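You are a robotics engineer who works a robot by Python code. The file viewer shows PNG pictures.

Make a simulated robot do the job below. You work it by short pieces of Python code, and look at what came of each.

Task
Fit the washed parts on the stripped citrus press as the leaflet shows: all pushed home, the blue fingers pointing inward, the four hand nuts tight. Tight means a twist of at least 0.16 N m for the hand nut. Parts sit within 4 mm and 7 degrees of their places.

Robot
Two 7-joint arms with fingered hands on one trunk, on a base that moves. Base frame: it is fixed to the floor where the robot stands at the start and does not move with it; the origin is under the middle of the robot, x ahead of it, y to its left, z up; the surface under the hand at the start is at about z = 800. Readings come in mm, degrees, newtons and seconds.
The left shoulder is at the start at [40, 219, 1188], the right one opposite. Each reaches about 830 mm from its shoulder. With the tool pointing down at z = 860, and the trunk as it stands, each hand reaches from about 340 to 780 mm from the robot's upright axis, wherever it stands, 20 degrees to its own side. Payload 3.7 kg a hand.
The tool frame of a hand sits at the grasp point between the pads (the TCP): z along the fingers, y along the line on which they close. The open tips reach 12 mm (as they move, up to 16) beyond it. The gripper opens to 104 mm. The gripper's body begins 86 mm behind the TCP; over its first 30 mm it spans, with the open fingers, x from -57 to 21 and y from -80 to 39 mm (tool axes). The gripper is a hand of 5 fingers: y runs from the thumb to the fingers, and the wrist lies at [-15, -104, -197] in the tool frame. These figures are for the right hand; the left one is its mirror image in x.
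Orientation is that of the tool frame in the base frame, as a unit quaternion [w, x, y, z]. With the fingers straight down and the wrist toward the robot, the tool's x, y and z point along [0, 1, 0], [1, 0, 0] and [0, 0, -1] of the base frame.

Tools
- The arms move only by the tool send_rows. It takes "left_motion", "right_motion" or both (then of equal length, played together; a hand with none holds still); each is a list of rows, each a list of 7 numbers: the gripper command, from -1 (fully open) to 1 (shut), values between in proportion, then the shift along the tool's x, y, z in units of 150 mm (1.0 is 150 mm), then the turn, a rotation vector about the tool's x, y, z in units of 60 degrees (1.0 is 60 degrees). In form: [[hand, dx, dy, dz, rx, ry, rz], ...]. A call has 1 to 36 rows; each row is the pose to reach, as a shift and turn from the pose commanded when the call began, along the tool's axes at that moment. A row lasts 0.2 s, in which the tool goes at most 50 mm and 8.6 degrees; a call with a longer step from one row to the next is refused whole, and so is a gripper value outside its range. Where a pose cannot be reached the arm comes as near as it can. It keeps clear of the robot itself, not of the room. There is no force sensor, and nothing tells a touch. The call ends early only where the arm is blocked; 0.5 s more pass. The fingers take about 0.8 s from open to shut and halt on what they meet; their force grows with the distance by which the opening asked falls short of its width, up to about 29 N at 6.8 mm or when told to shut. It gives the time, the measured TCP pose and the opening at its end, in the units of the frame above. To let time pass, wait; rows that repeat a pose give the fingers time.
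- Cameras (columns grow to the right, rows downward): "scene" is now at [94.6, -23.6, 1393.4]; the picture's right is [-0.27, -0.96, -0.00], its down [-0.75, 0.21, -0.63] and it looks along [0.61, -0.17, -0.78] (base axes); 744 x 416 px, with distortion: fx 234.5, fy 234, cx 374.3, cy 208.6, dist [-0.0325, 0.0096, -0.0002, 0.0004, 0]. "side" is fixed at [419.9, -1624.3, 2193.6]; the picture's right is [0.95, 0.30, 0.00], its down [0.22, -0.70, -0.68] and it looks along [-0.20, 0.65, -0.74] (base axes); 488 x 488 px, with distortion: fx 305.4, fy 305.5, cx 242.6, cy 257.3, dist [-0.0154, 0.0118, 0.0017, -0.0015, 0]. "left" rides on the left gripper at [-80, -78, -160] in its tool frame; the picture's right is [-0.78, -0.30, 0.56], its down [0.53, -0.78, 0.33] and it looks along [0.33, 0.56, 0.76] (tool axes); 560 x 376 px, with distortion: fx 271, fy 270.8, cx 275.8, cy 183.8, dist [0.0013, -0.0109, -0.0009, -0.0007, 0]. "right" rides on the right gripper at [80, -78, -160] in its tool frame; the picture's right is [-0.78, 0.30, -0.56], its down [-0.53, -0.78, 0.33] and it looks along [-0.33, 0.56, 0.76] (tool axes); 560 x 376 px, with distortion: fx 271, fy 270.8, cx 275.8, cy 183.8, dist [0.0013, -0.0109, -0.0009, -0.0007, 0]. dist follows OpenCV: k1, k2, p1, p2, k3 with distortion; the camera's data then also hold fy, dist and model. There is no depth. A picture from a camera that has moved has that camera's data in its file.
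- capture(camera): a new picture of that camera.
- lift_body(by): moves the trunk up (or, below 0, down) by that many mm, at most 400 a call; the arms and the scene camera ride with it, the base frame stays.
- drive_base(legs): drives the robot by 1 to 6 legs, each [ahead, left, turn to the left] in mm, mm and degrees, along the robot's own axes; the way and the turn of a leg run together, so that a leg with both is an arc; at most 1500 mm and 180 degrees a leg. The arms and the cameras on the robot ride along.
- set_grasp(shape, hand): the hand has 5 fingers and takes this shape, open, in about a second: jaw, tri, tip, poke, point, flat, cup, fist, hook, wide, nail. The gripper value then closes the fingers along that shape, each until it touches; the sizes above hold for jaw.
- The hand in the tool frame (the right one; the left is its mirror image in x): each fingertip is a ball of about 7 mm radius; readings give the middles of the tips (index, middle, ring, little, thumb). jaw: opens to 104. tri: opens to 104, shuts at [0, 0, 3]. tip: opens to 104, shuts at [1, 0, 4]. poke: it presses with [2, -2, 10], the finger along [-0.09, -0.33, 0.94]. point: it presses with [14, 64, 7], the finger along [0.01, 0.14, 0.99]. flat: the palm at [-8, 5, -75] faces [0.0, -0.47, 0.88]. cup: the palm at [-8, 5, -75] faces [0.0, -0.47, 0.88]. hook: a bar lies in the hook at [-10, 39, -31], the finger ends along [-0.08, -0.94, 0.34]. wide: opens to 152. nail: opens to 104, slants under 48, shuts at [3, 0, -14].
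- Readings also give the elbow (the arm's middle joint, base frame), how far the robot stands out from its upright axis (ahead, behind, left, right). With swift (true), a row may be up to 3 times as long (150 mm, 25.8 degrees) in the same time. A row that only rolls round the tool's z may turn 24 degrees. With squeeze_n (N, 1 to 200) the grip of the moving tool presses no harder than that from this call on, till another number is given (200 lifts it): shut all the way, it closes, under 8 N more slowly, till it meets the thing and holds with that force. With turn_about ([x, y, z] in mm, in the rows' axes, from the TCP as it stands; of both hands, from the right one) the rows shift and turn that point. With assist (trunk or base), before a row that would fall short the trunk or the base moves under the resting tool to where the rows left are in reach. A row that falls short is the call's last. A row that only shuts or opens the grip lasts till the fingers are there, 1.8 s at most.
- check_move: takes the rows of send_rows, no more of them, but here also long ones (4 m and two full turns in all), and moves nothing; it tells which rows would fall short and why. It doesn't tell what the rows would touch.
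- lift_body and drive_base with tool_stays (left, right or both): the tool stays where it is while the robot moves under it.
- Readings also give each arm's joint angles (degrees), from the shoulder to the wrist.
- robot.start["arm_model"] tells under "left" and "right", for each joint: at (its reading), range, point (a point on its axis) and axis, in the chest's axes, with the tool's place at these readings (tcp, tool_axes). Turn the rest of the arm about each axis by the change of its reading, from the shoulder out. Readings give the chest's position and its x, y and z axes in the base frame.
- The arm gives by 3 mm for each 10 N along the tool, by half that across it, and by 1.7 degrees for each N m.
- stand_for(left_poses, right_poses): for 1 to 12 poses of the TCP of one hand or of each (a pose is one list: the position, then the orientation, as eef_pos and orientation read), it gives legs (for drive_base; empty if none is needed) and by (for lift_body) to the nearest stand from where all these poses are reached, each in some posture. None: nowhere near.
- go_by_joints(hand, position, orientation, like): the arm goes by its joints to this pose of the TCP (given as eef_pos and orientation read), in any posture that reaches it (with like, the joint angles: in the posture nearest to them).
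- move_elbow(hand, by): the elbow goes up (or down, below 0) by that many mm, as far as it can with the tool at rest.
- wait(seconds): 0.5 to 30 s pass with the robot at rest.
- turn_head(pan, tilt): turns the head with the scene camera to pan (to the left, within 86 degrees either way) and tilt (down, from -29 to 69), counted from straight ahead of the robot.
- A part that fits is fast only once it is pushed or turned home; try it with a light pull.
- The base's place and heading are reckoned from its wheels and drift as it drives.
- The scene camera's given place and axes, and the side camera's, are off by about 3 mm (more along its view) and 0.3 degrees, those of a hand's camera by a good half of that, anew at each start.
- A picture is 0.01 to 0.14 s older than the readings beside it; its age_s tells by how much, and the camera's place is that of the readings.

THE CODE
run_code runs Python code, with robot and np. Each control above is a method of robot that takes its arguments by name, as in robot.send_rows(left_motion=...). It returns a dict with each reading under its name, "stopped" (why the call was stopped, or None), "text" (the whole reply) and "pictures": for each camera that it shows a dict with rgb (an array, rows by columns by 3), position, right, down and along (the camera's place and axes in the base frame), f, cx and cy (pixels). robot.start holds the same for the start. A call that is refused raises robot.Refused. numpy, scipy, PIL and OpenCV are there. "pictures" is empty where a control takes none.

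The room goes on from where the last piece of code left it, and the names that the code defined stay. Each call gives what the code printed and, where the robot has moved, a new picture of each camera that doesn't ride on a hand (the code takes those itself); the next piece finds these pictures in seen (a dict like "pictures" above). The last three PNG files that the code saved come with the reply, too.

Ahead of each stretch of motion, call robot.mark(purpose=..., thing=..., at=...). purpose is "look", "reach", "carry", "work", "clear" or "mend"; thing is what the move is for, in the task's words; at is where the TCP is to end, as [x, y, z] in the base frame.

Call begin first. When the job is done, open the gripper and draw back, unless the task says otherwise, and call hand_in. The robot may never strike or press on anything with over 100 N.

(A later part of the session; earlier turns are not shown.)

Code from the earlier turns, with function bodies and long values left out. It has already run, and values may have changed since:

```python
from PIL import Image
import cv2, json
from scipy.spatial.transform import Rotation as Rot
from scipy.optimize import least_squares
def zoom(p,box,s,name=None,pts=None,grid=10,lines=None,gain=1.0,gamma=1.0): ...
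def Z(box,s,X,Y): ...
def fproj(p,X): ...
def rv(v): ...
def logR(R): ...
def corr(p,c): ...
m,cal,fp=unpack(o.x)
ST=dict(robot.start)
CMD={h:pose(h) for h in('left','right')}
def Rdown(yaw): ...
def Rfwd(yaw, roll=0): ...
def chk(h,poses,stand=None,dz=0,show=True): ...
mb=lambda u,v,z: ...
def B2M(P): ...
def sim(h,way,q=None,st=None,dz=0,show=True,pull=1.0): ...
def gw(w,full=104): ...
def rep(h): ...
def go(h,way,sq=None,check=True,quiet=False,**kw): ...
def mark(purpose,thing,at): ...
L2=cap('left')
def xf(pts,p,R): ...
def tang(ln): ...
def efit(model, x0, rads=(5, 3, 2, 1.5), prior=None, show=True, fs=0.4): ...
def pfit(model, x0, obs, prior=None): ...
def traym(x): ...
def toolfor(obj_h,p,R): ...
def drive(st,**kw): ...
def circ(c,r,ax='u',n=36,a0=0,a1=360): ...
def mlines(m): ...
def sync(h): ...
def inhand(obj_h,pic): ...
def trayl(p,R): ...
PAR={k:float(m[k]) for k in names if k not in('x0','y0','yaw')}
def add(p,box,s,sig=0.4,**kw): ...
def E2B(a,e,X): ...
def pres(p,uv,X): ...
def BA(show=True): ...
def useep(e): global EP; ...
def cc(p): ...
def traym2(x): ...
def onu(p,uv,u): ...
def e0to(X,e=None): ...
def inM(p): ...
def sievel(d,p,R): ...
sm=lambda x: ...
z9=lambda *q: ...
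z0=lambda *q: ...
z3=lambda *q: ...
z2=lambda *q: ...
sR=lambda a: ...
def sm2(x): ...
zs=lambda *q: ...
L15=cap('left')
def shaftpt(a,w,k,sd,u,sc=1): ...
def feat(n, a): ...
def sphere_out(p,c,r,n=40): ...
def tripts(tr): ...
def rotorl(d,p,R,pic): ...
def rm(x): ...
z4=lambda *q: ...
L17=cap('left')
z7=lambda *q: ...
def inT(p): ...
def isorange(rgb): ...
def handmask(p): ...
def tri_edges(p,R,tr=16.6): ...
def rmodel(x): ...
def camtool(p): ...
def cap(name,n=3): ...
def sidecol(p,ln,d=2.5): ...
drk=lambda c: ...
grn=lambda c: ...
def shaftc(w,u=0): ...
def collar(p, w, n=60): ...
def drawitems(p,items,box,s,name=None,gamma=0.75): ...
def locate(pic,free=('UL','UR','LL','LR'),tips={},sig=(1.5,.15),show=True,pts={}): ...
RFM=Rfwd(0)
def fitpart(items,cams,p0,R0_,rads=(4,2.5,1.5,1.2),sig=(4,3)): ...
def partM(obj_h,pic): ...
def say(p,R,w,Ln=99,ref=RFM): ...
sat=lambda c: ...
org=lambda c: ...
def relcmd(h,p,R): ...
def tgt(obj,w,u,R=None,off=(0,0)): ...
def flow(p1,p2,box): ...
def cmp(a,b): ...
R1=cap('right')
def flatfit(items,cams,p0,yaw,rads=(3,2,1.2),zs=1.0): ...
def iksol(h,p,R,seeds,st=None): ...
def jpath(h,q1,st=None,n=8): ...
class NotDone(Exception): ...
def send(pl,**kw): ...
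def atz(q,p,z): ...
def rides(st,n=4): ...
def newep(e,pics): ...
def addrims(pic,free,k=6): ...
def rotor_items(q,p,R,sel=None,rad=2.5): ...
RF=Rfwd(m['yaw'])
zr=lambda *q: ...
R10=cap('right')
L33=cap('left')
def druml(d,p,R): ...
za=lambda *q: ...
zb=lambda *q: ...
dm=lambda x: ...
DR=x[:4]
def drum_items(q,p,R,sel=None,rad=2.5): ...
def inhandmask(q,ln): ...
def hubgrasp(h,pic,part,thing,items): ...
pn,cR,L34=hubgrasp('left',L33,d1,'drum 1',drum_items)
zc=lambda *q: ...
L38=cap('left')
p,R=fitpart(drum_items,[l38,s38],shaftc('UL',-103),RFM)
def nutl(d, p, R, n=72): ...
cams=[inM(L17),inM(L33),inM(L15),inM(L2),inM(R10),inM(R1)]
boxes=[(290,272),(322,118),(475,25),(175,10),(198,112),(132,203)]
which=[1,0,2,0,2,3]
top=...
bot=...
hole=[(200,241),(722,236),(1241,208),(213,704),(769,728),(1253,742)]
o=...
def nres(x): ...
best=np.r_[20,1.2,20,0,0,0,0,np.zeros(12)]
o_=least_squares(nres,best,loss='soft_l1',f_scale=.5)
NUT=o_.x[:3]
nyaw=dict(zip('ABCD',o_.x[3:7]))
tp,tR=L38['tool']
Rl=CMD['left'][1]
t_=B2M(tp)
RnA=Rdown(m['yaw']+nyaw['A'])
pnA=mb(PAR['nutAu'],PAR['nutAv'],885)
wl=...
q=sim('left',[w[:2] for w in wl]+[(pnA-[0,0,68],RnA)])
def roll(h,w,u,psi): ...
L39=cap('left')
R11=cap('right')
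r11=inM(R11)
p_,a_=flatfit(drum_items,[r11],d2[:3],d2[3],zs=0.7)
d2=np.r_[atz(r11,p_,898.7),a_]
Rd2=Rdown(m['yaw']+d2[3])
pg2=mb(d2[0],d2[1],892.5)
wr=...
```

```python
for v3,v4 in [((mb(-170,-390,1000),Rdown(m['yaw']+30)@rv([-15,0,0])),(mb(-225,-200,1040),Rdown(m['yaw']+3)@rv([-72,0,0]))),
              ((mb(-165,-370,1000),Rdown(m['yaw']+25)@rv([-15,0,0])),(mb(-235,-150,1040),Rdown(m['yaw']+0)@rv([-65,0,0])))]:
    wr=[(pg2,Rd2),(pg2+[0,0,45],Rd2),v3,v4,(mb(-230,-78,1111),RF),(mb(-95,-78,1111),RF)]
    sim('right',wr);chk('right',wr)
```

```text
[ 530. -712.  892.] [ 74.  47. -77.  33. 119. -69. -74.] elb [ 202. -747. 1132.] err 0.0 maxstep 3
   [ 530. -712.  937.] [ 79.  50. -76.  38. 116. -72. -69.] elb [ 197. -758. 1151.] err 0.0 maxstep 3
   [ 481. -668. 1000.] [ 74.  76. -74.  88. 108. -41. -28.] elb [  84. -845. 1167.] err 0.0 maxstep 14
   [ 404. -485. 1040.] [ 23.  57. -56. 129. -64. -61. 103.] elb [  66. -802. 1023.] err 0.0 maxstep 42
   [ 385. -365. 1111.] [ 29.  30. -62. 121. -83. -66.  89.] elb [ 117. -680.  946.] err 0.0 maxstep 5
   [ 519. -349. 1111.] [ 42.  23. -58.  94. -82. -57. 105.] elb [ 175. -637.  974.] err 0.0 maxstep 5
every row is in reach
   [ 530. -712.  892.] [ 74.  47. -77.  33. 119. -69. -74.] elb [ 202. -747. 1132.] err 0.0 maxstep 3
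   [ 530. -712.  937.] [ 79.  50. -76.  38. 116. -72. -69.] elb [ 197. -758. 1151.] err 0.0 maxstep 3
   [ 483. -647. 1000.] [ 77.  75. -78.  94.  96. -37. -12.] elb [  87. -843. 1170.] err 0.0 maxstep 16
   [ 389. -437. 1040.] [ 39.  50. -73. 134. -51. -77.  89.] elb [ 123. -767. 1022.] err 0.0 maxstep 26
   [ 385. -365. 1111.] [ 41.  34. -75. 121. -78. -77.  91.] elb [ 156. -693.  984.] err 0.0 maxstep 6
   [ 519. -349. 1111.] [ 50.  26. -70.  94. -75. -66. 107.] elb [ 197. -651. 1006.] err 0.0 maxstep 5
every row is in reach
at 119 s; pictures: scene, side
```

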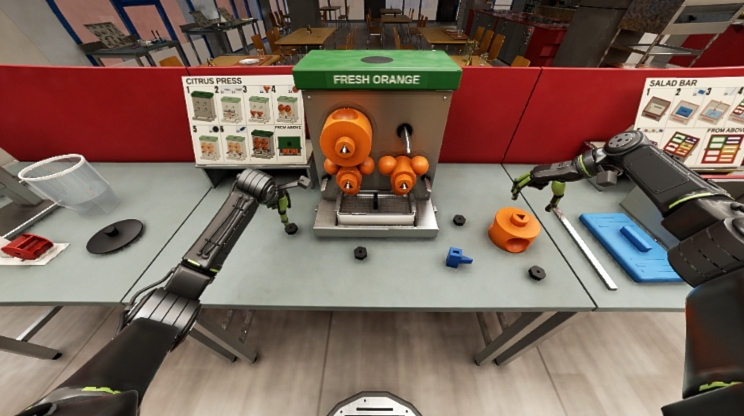

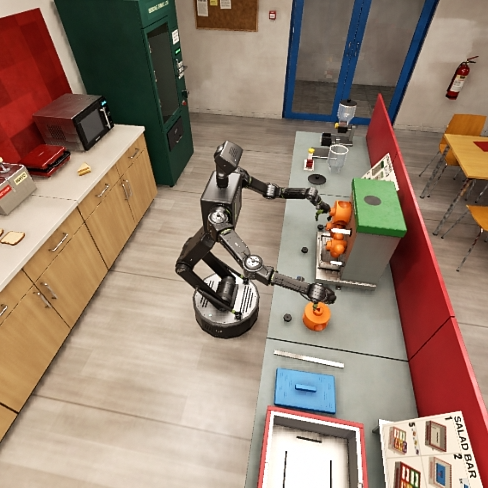

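```python
pn,cR,R12=hubgrasp('right',R11,d2,'drum 2',drum_items)
mark('carry','drum 2',mb(-100,-78,1111))
go('right',[(pn+[0,0,45],cR,dict(v=20,b=20)),v3],v=32,w=6.5);print(ST['right_fingertips'])
R13=cap('right');q=inT(R13)
p,R=fitpart(drum_items,[q],np.array([0,0,-5.]),np.eye(3),rads=(6,4,2.5,1.5));print(p,np.degrees(logR(R)));Dr_h=(p,R)
drawitems(q,fitpart.items,(90,110,360,376),3,'a.png');
```

```text
right t=120.1 p [ 529.6 -711.6  891.8] dev(tool) [ 0.9 -0.   1.1] [ 0.   0.1 -0.3] w 70.7 q [ 76.  48. -80.  34. 121. -68. -75.] elb [ 200. -750. 1135.] chest z 1187.3
n 111 median |res| 0.19 inl 0.95
hub in tool [-1.2 -0.6 -4.4] [-0.  -1.8 -6.7] [ 0.4 -0.2  0.4] tcp z 891.9753271051587
right t=123.0 p [ 530.7 -711.1  893.3] dev(tool) [0.3 1.  0.5] [ 0.1 -0.   0.1] w 34.5 q [ 76.  48. -80.  35. 121. -68. -73.] elb [ 198. -749. 1134.] chest z 1187.3
[[10.0, 24.9, 3.7], [-7.7, 26.0, 3.8], [-24.7, -6.0, -65.2], [-37.3, -6.5, -69.9], [-0.1, -29.9, 3.3]]
right t=125.2 p [ 483.1 -645.6  999.1] dev(tool) [1.5 0.5 1.1] [-0.1 -0.2  0. ] w 34.2 q [ 81.  76. -84.  94.  96. -36. -10.] elb [  82. -843. 1178.] chest z 1190.2
[[10.0, 24.9, 3.7], [-10.1, 25.4, 4.0], [-25.2, -5.2, -64.6], [-37.1, -6.2, -71.3], [-0.1, -29.9, 3.3]]
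n 113 median |res| 0.27 inl 0.88
[-1.8 -1.5 -3. ] [0.3 0.1 0.6]
at 125 s; pictures: scene, side, a.png
```

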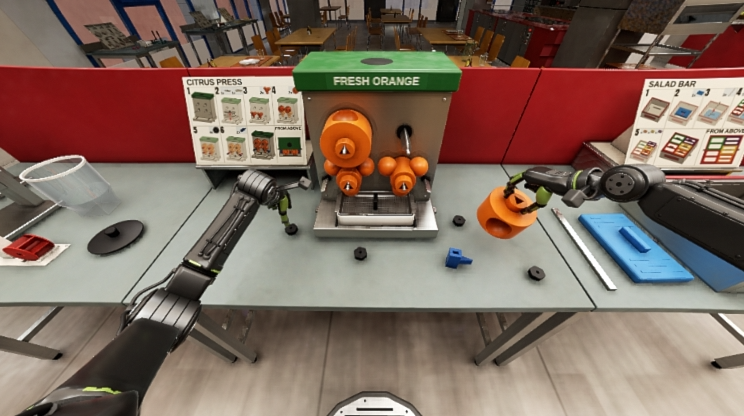

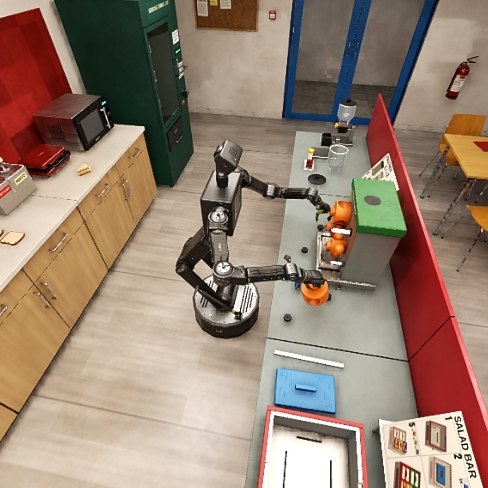

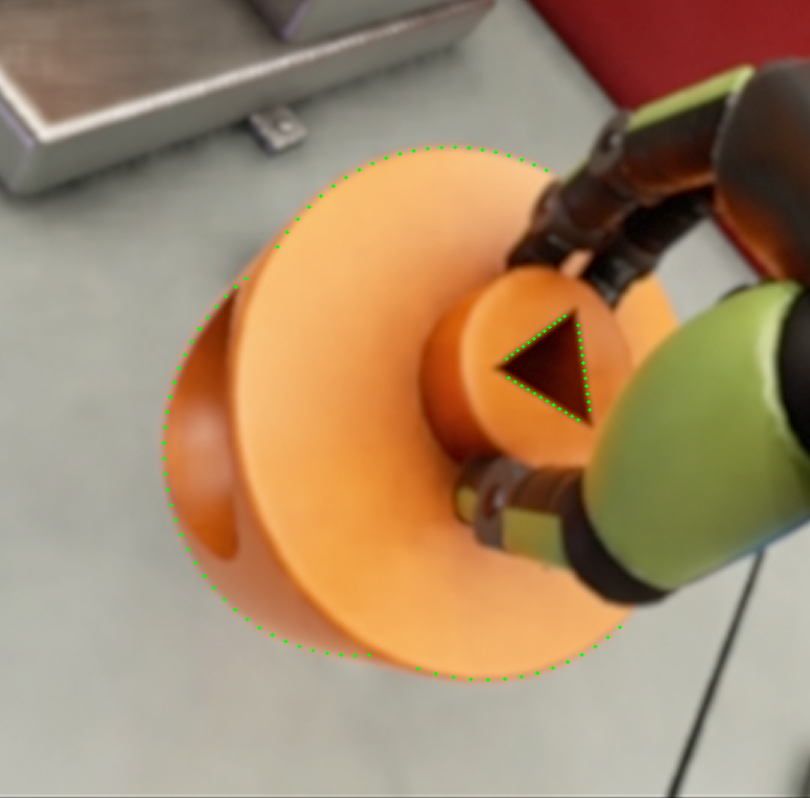

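```python
way=[(mb(-240,-150,1040),v4[1],dict(b=70)),toolfor(Dr_h,mb(-235,-m['s'],m['zu']+2),RF@rv([-1,0,0]))]
go('right',way,v=30,w=6)
R14=cap('right');S39=cap('scene');print(ST['right_fingertips'],B2M(R14['tool'][0]))
r14=inM(R14);s39=inM(S39)
pts=[shaftc(w,-m['Lt']) for w in('UL','LL','LR')]+[feat('topL',PAR)[0],feat('topR',PAR)[0]]
ls=druml(DR,shaftc('UL',-104),RFM)[:3]+druml(DR,*partM(Dr_h,R14))[:4]
zoom(r14,(0,40,370,376),3,'a.png',grid=20,pts=pts,lines=ls);zoom(s39,(300,85,460,225),7,'b.png',grid=10,pts=pts,lines=ls);
```

```text
right t=129.4 p [ 383.4 -362.  1112.1] dev(tool) [ 1.1 -2.6  0.5] [ 0.1  0.1 -0. ] w 33.1 q [ 43.  34. -78. 121. -79. -79.  91.] elb [ 162. -694.  987.] chest z 1187.0
[[7.9, 23.9, 4.0], [-9.1, 24.6, 3.8], [-25.2, -5.2, -64.6], [-37.1, -6.2, -71.3], [-1.4, -30.7, 2.9]] [-231.9  -74.5 1111.4]
at 129 s; pictures: scene, side, a.png, b.png
```

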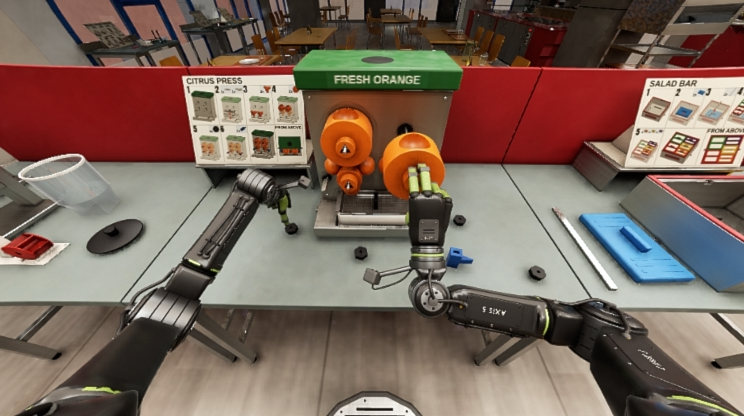

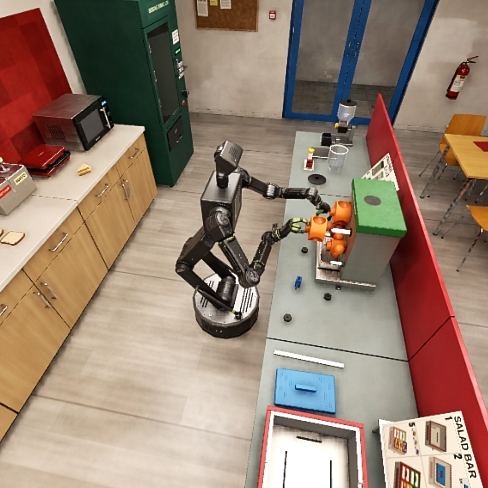

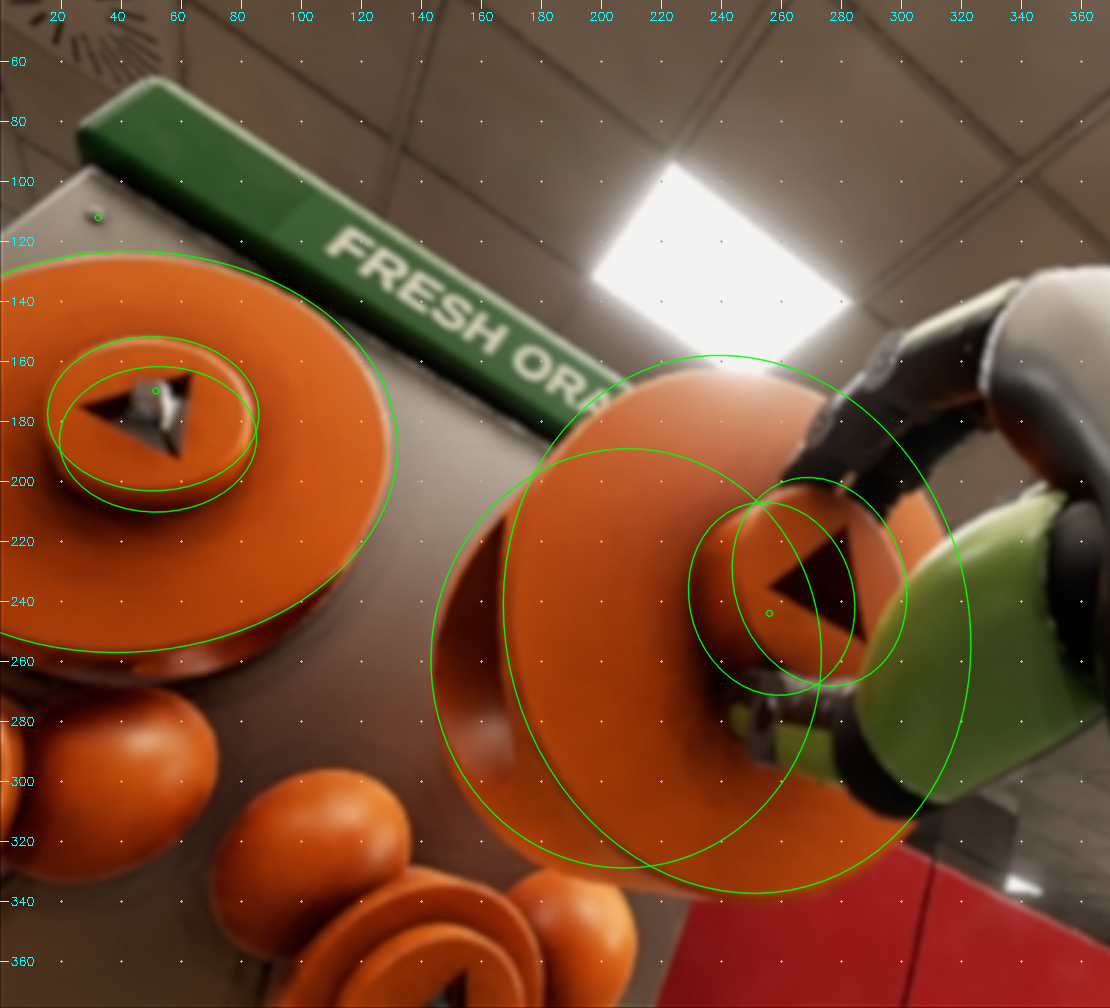

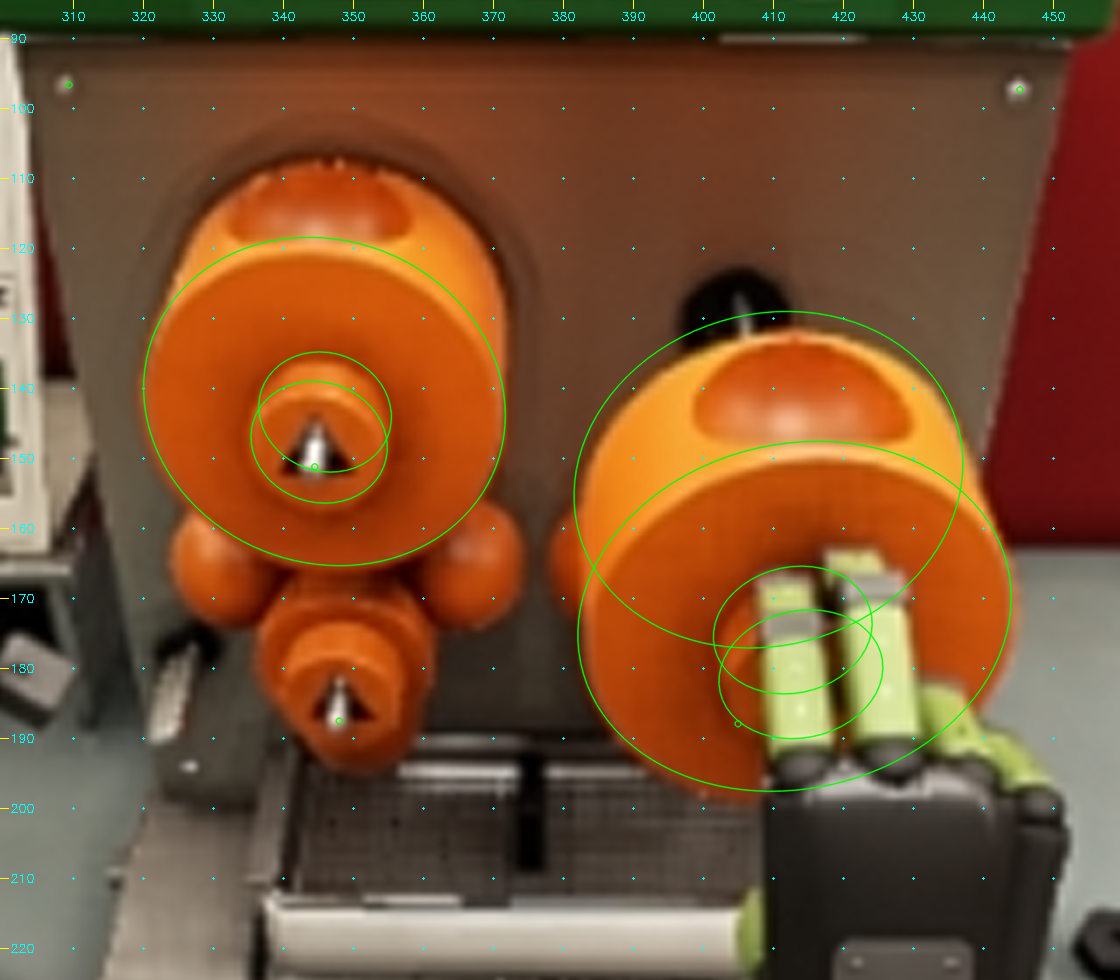

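```python
HUB=-104.
def locate2(pic,hubs=(),pts={},free=(),sig=(1.5,.12),show=True,rads=(4,2.5,1.5)):
    # camera pose from the bores of fitted parts, collars and marked points
    p0=inM(pic);x=np.zeros(6)
    for rad in rads:
        q=corr(p0,x);L_=[]
        for w in free:
            i,o=sidecol(q,collar(q,w),2);L_.append((collar(q,w),dict(sel=drk(i)&(o.mean(1)>i.mean(1)+35)&~org(o)&~grn(o),w=.45,chan=lambda im:im.mean(2))))
        for w in hubs:
            c=shaftc(w,HUB)
            if w[0]=='U': its=drum_items(q,c,RFM,None,min(rad,3)+.7)[0][:2]
            else: its=rotor_items(q,c,RFM,None,min(rad,3)+.7)[0][:3]
            L_+=[(it[1],dict(it[2],w=.3,sel=it[2]['sel']&(~inhandmask(q,it[1]) if q['name']!='scene' else True))) for it in its]
        def pr(x):
            q=corr(p0,x);r=list(x/np.repeat(sig,3))
            for n_,uv in pts.items():
                X=shaftc(n_[:2],HUB) if n_[2:]=='hub' else np.array(feat(n_,PAR),float)
                r+=list((fproj(q,X)[0]-uv)/0.5)
            return r
        mod=lambda x:[(corr(p0,x),ln,o) for ln,o in L_]
        if L_: x=efit(mod,x,rads=(rad,),prior=pr,show=False)
        else: x=least_squares(pr,x,loss='soft_l1').x
    if show: print(pic['name'],'cam corr',x.round(2).tolist(),'n',[int(o['sel'].sum()) for _,o in L_],np.round(pr(x)[6:],1))
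    q=corr(p0,x);q['items']=mod(x);return q
zd=lambda *q:Z((0,40),3,*q);ze=lambda *q:Z((300,85),7,*q)
r14=locate2(R14,hubs=('UL','LR'),pts={'ULtip':zd(147,392),'topL':zd(94,213),'ULhub':zd(150,414)})
s39=locate2(S39,free=('UR',),pts={'ULtip':ze(314,467),'topL':ze(65,85),'topR':ze(1018,90),'LLtip':ze(338,719),'scrL':ze(189,766)},sig=(1.2,.1))
p,R=partM(Dr_h,R14);R=R@rv([4,0,0])
p,R=fitpart(drum_items,[r14],p,R,rads=(6,4,2.5,1.5));say(p,R,'UR',100)
p,R=fitpart(drum_items,[r14,s39],p,R);say(p,R,'UR',100)
drawitems(r14,fitpart.items+r14['items'],(0,40,370,376),3,'a.png');zoom(s39,(370,115,460,210),10,'b.png',grid=0,lines=druml(DR,p,R)[:4]);
```

```text
right cam corr [2.87, -0.56, -0.22, 0.04, -0.05, 0.06] n [39, 7, 0, 0, 6] [-0.   1.2 -0.9  4.9  0.4  0.3]
scene cam corr [0.37, -0.63, -0.59, 0.12, 0.05, -0.02] n [28] [-0.5  1.4  0.6  1.6 -0.5  1.8 -0.4  1.9 -0.2  1.1]
n 64 median |res| 0.30 inl 0.75
face -237.6 [-0.5 -1.6] back -137.6 [-2.  -3.2] rot(part axes) [ 0.9 -0.8 -0.3]
n 107 median |res| 0.21 inl 0.70
face -238.6 [-0.1 -2.8] back -138.6 [-1.6 -3.6] rot(part axes) [ 0.5 -0.9 -1.1]
at 129 s; pictures: a.png, b.png
```

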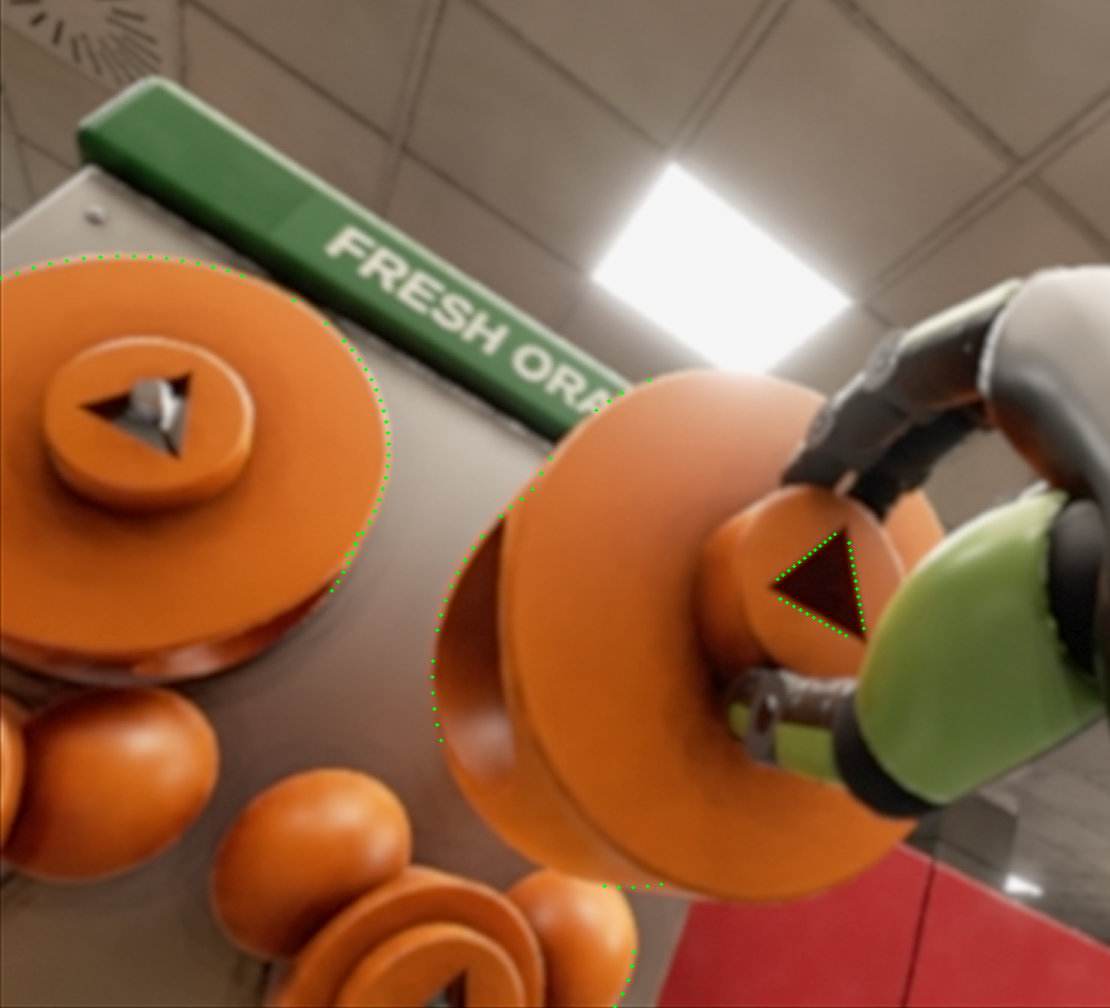

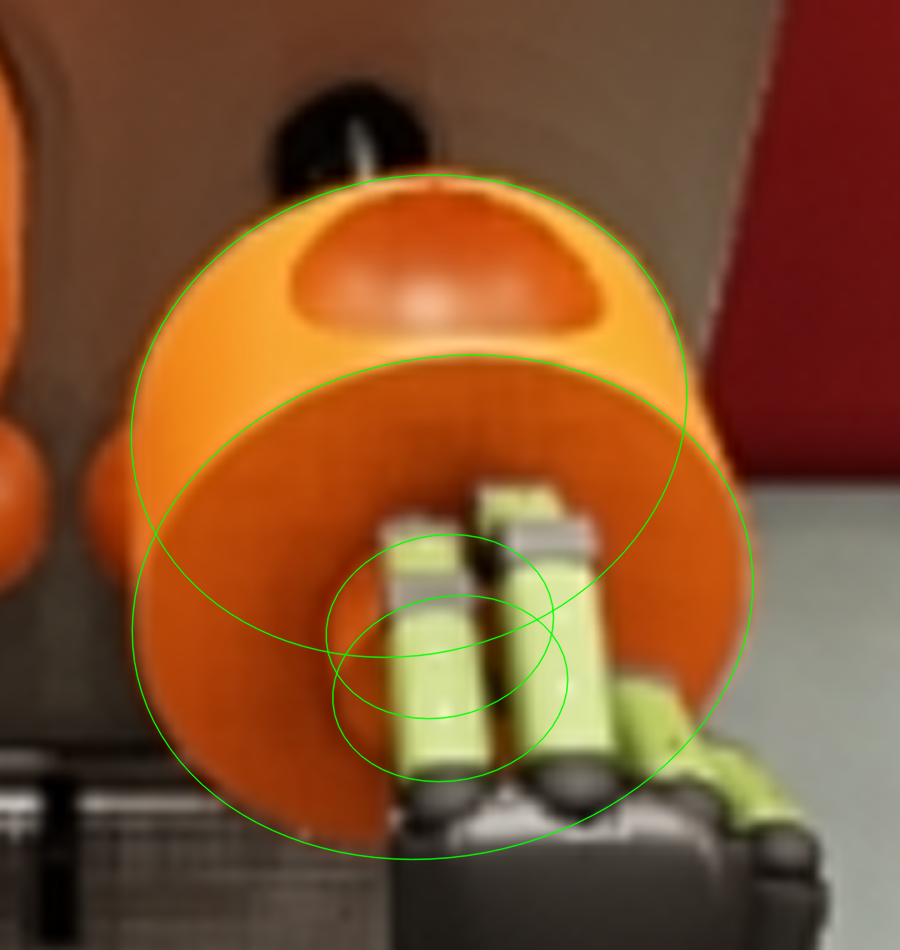

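```python
zf=lambda *q:Z((370,115),10,*q)
o=[(r14,zd(*q),2) for q in[(500,600),(528,760),(600,848),(760,901),(880,850),(553,455),(700,368),(810,395),(935,515)]]+[(r14,zd(*q),3) for q in[(432,670),(470,795),(540,865),(470,555)]]
o+=[(r14,zd(*q),0) for q in[(740,580),(770,510),(820,485),(900,570),(760,645)]]+[(r14,zd(847,523),4),(r14,zd(766,587),6)]
o+=[(s39,zf(*q),3) for q in[(435,172),(300,212),(580,218),(160,345),(660,305)]]+[(s39,zf(*q),2) for q in[(470,352),(250,418),(660,415),(752,580),(725,690),(134,620),(200,780),(330,842)]]
x=pfit(lambda x:druml(DR,p+x[:3],rv(x[3:])@R),np.zeros(6),o,prior=lambda x:x/[5,5,5,2,5,5])
p_,R_=p+x[:3],rv(x[3:])@R;say(p_,R_,'UR',100)
```

```text
res [-1.1 -3.1 -1.5  2.4  4.6  0.3  0.1  2.5  1.5  0.2  1.6  0.4  0.7  2.3  3.5 -0.5  1.4  1.8 -0.2  0.6 -0.8  0.2  0.3  1.2  0.9  0.7  0.9  0.5 -0.1  1.   0.3
 -0.2 -0.1 -0.5  0.1  0.1 -0.   0.1  0.1  0.  -0. ]
face -237.3 [-0.7 -2. ] back -137.4 [-2.4 -3.1] rot(part axes) [ 0.7 -1.  -0.4]
at 129 s; pictures: none, as the robot has not moved
```

```python
Dr_c=relcmd('right',(p+p_)/2,Rot.from_matrix([R,R_]).mean().as_matrix())
go('right',[tgt(Dr_c,'UR',-227)+(dict(b=2,v=7),),tgt(Dr_c,'UR',-180)+(dict(v=9),)],w=2)
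R15=cap('right');S40=cap('scene');print(ST['right_fingertips'],B2M(R15['tool'][0]))
r15=locate2(R15,hubs=('UL',),sig=(1.5,.1))
p,R=fitpart(drum_items,[r15],shaftc('UR',-180),RFM);say(p,R,'UR',100)
drawitems(r15,fitpart.items+r15['items'],(0,40,370,376),3,'a.png');
```

```text
right t=131.7 p [ 442.3 -357.2 1115.4] dev(tool) [-1.3 -1.8  1.6] [-0.1 -0.  -0.2] w 33.1 q [ 47.  32. -75. 110. -77. -74.  99.] elb [ 177. -681. 1005.] chest z 1188.0
[[7.9, 23.9, 4.0], [-9.1, 24.6, 3.8], [-25.2, -5.2, -64.6], [-37.1, -6.2, -71.3], [1.4, -31.2, 3.3]] [-174.4  -75.  1113.5]
right cam corr [3.2, -3.23, 0.24, 0.01, 0.0, 0.01] n [41, 6] []
n 44 median |res| 0.09 inl 0.95
face -184.5 [ 2.1 -0.6] back -84.6 [-1.3 -0.8] rot(part axes) [ 0.1 -2.   1.2]
at 132 s; pictures: scene, side, a.png
```

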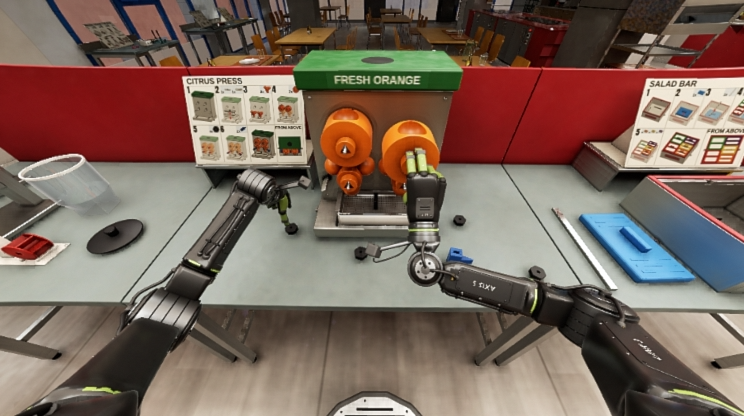

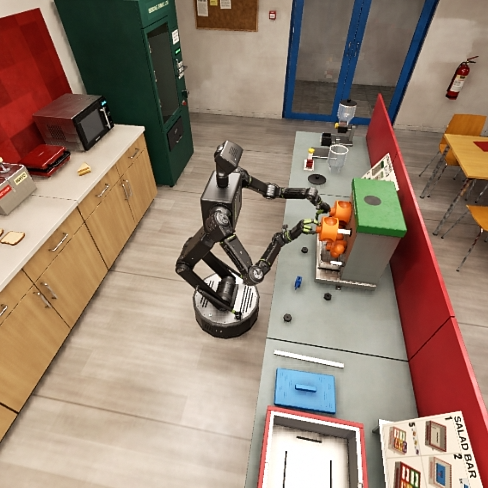

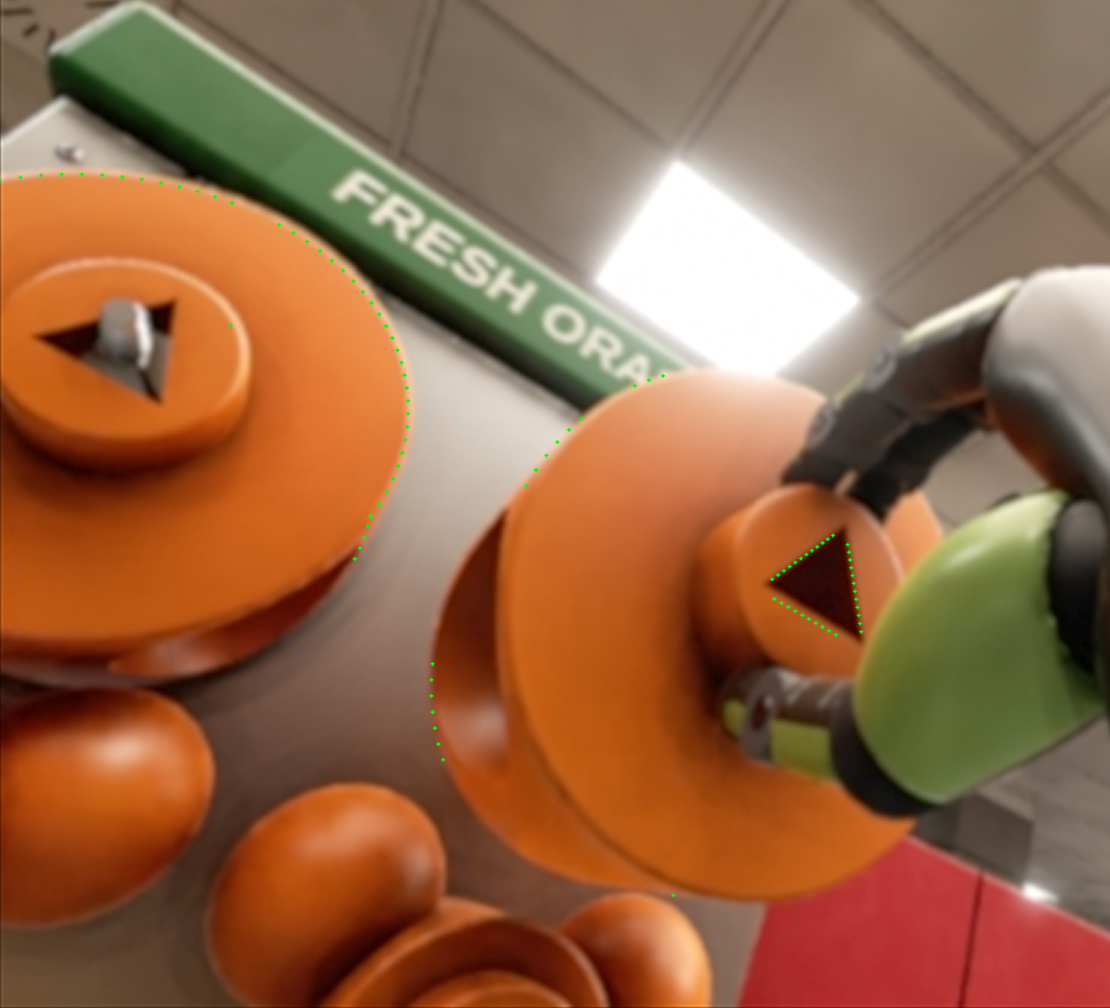

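```python
mark('work','drum 2',tgt(Dr_c,'UR',-103)[0])
go('right',[tgt(Dr_c,'UR',-115,off=(-0.3,-0.5))+(dict(b=0,v=14),),tgt(Dr_c,'UR',-99,off=(-0.3,-0.5))+(dict(v=5),)],w=2)
R16=cap('right');S41=cap('scene');print(ST['right_fingertips'],B2M(R16['tool'][0]))
zoom(R16,(0,0,370,376),3,'a.png',grid=20);zoom(inM(S41),(300,90,460,230),7,'b.png',grid=0,lines=druml(DR,shaftc('UR',-104),RFM)[2:3]+druml(DR,shaftc('UL',-104),RFM)[2:3]);
```

```text
right t=134.1 p [ 514.7 -345.5 1115.6] dev(tool) [ 2.4 -0.9 -6. ] [-0.1  0.  -0.3] w 33.3 q [ 53.  27. -74.  94. -76. -68. 109.] elb [ 201. -652. 1017.] chest z 1186.1
[[8.3, 23.4, 3.4], [-9.1, 24.6, 3.8], [-25.2, -5.2, -64.6], [-37.1, -6.2, -71.3], [0.1, -31.3, 3.3]] [ -99.1  -73.  1114.2]
at 134 s; pictures: scene, side, a.png, b.png
```

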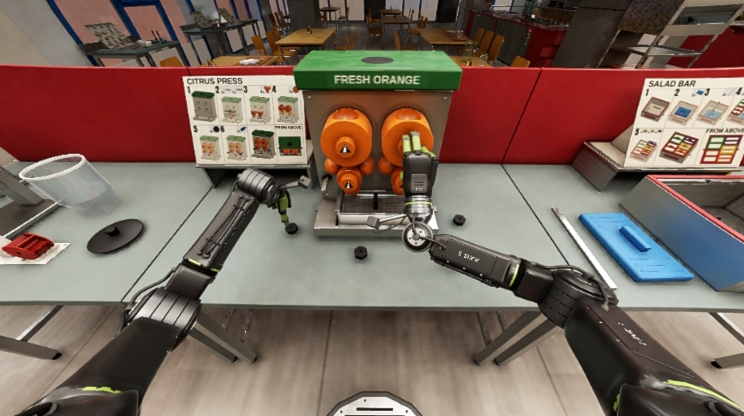

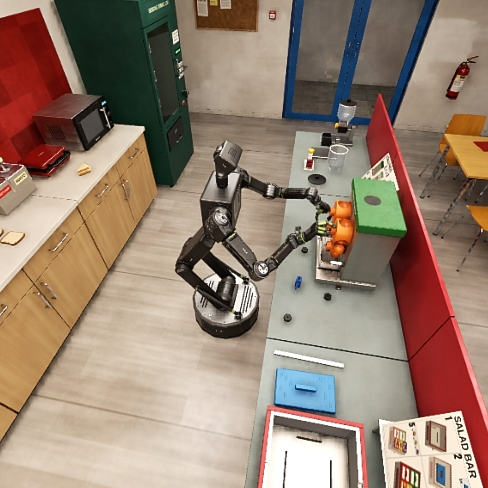

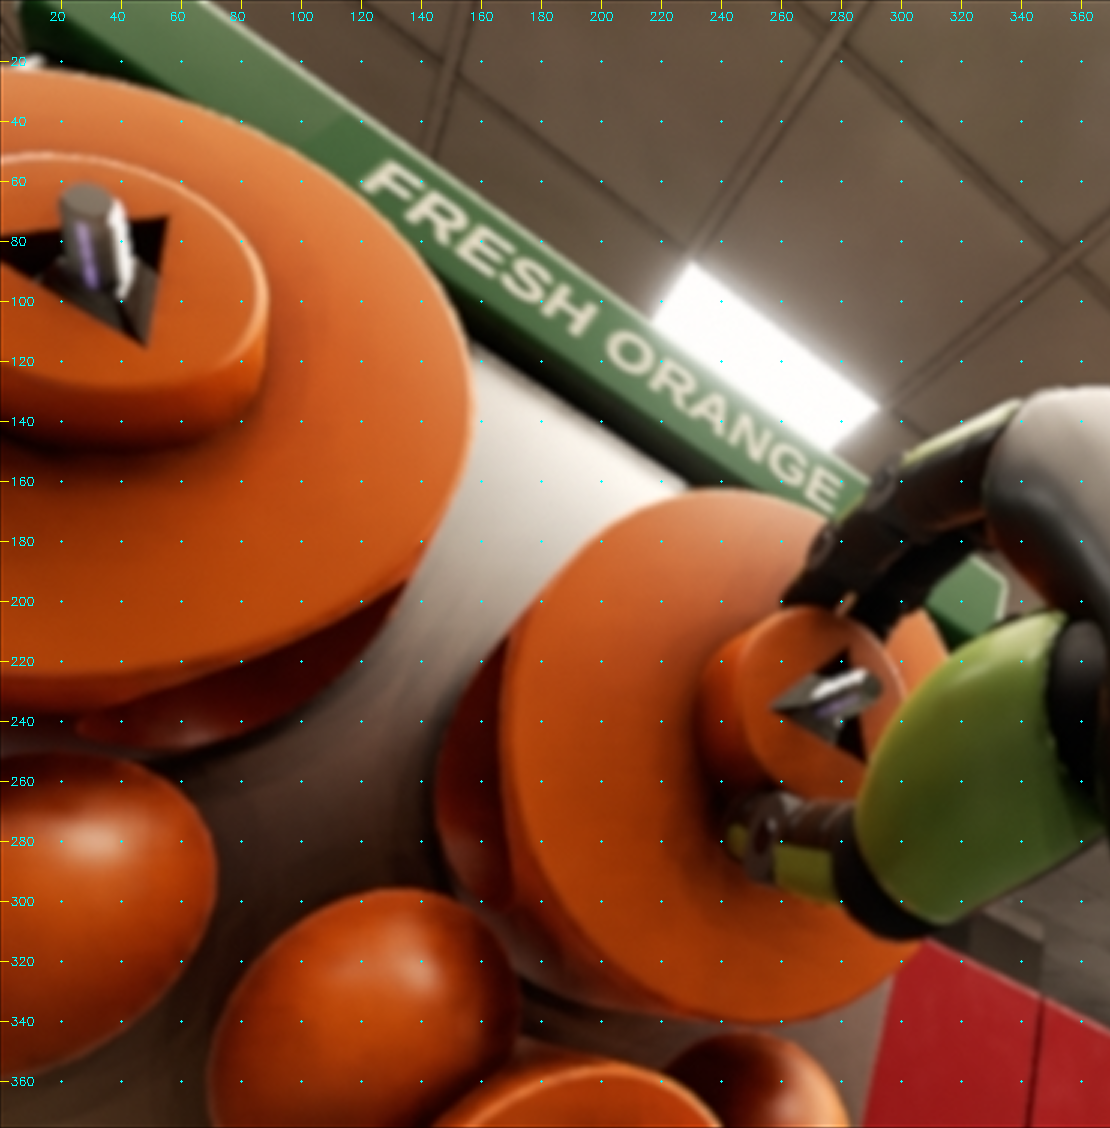

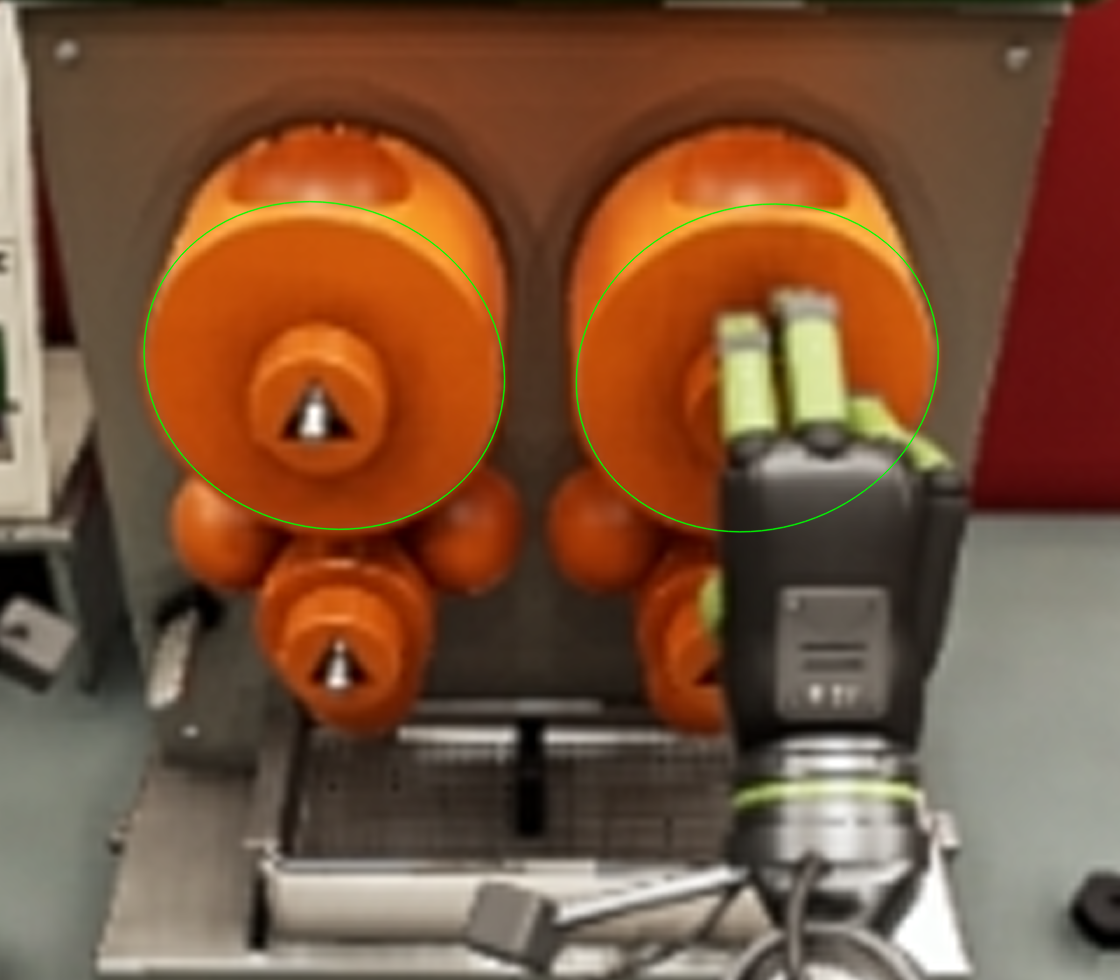

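```python
tp,tR=R16['tool'];Rr_=CMD['right'][1];t_=B2M(tp)
RnC=Rdown(m['yaw']+nyaw['C']);pnC=mb(PAR['nutCu'],PAR['nutCv'],885)
wr=[(mb(t_[0]-65,t_[1],t_[2]),Rr_,dict(b=25,v=30)),(mb(-170,-225,1020),Rdown(m['yaw'])@rv([-45,0,0]),dict(b=80,g=gw(62))),(pnC,RnC)]
sim('right',[w[:2] for w in wr]+[(pnC-[0,0,68],RnC)])
assert 'every row' in chk('right',[w[:2] for w in wr]+[(pnC-[0,0,68],RnC)])
mark('clear','drum 2',wr[0][0])
send({'right':([(mb(t_[0]+3,t_[1],t_[2]),Rr_),(tp,Rr_),(tp,Rr_)],[gw(45),gw(60),gw(72)])},quiet=True)
mark('reach','hand nut',pnC-[0,0,68])
go('right',wr)
R17=cap('right');L40=cap('left');S42=cap('scene')
def nut_items(q,p,R,sel=None,rad=2.5):
    ls=nutl(NUT,p,R,96);L_=[ls[0],ls[1],xf(circ([0,0,0],NH,'z',16),p,R)]
    if sel is None:
        sel=[]
        for k,ln in enumerate(L_):
            i,o=sidecol(q,ln,rad if k<2 else 2)
            if k<2: s_=(i.max(1)<110)&(sat(i)<0.45)&(o.max(1)>i.max(1)+28)&~grn(o)
            else: s_=np.ones(len(ln),bool)
            if k<2:
                # only where this outline is the silhouette
                other=fproj(q,L_[1-k]).astype(np.float32);s_&=np.array([cv2.pointPolygonTest(other,(float(a),float(b)),True)<-0.3 for a,b in fproj(q,ln)])
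            sel.append(s_)
    return [(q,ln,dict(sel=s_,chan=lambda im:im.mean(2))) for ln,s_ in zip(L_,sel)],sel
NH=4.0
l40=inM(L40)
pA,aA=flatfit(nut_items,[l40],np.array([PAR['nutAu'],PAR['nutAv'],PAR['nz']]),nyaw['A'],rads=(4,2,1.2),zs=.4)
a=drawitems(l40,fitpart.items,(285,215,355,285),8,gamma=.5)
r17=inM(R17)
pC,aC=flatfit(nut_items,[r17],np.array([PAR['nutCu'],PAR['nutCv'],PAR['nz']]),nyaw['C'],rads=(4,2,1.2),zs=.4)
b=drawitems(r17,fitpart.items,(195,210,265,280),8,gamma=.5);Image.fromarray(np.hstack([a,b])).save('a.png')
zoom(S42,(300,90,460,250),6,'b.png',grid=0);
```

```text
[ 450. -352. 1114.] [ 47.  31. -74. 108. -76. -72. 101.] elb [ 179. -674. 1000.] err 0.0 maxstep 5
   [ 462. -504. 1020.] [ 49.  61. -64. 125. -11. -60.  83.] elb [ 116. -804. 1083.] err 0.0 maxstep 9
   [ 577. -555.  885.] [ 69.  40. -73.  67.  54. -55.  35.] elb [ 214. -711. 1103.] err 0.0 maxstep 12
   [ 577. -555.  817.] [ 64.  36. -74.  60.  51. -47.  35.] elb [ 212. -695. 1074.] err 0.0 maxstep 3
every row is in reach
right t=140.1 p [ 579.1 -554.6  884.7] dev(tool) [0.2 2.1 0.3] [-0.2  0.1  0.1] w 61.6 q [ 71.  40. -75.  67.  54. -55.  37.] elb [ 214. -718. 1107.] chest z 1186.1
n 123 median |res| 0.23 inl 0.94
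part at [-109.6  283.1  823.8] yaw 16.1
n 121 median |res| 0.23 inl 0.98
part at [ -62.7 -288.6  820.5] yaw -9.2
at 140 s; pictures: scene, side, a.png, b.png
```

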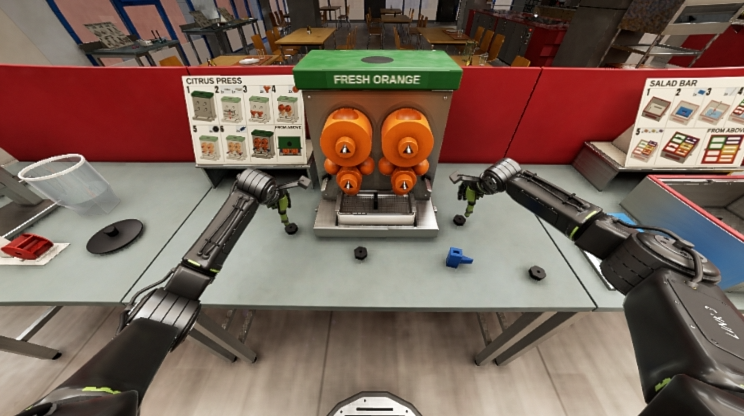

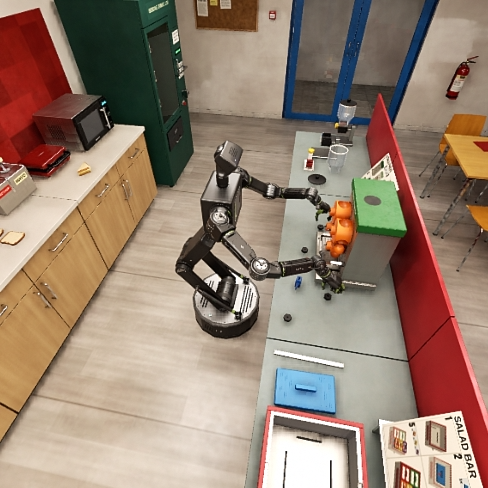

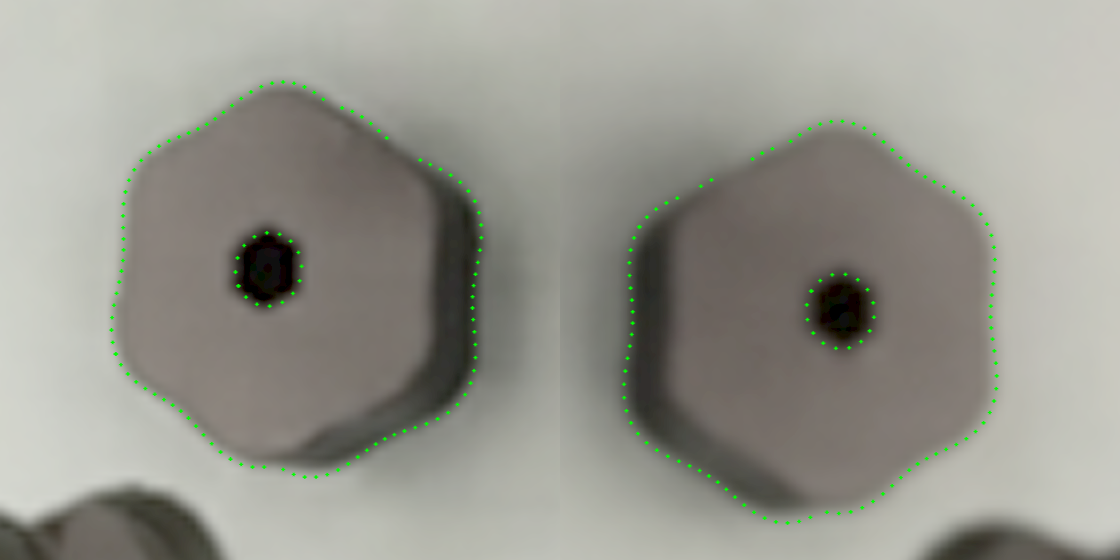

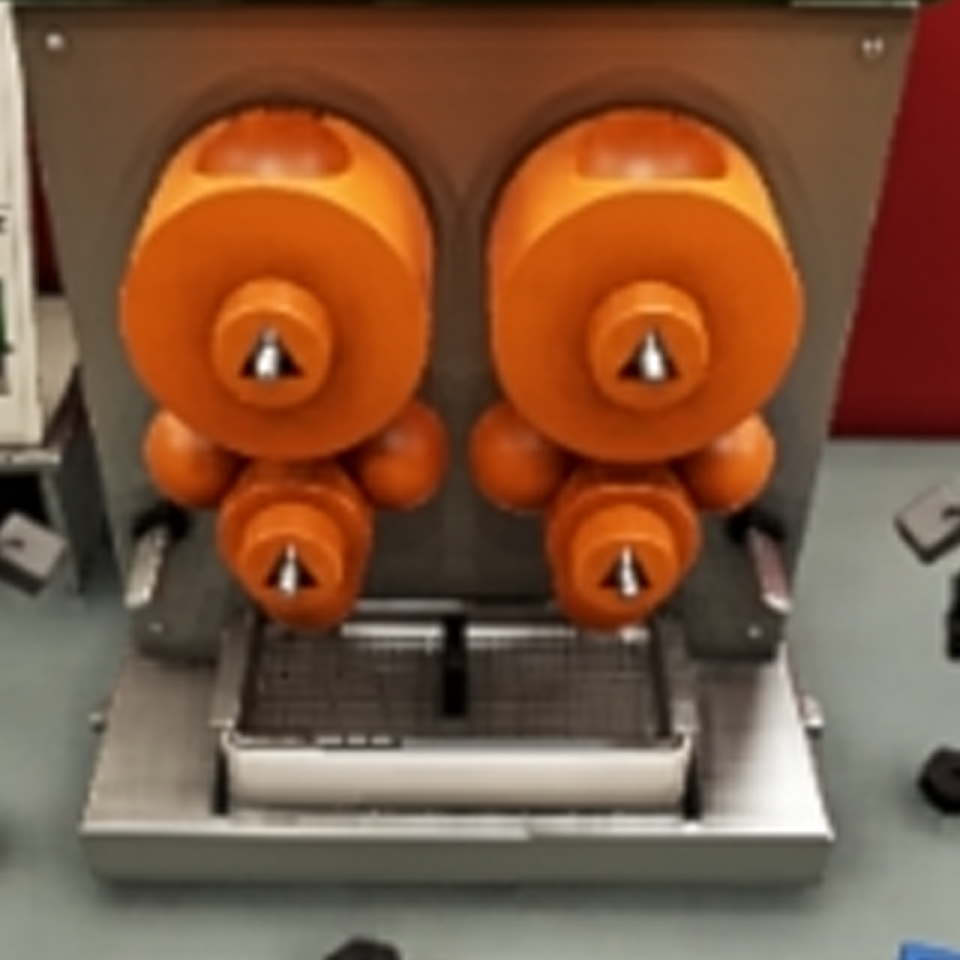

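```python
import inspect
L41=cap('left');R18=cap('right');S43=cap('scene')
zoom(L41,(0,0,560,376),2,'a.png',grid=0,gamma=.8);zoom(R18,(0,0,560,376),2,'b.png',grid=0,gamma=.8);zoom(S43,(150,60,600,340),3,'c.png',grid=0,gamma=.8)
print(pA,pC,aC, CMD)
```

```text
[-109.6  283.1  823.8] [ -62.7 -288.6  820.5] -9.159980607206275 {'left': (array([467.4,   8.5, 885. ]), array([[-0.4,  0.9,  0. ],
       [ 0.9,  0.4,  0. ],
       [-0. ,  0. , -1. ]])), 'right': (array([ 577. , -554.9,  885. ]), array([[-0.1,  1. ,  0. ],
       [ 1. ,  0.1,  0. ],
       [ 0. ,  0. , -1. ]]))}
at 140 s; pictures: a.png, b.png, c.png
```

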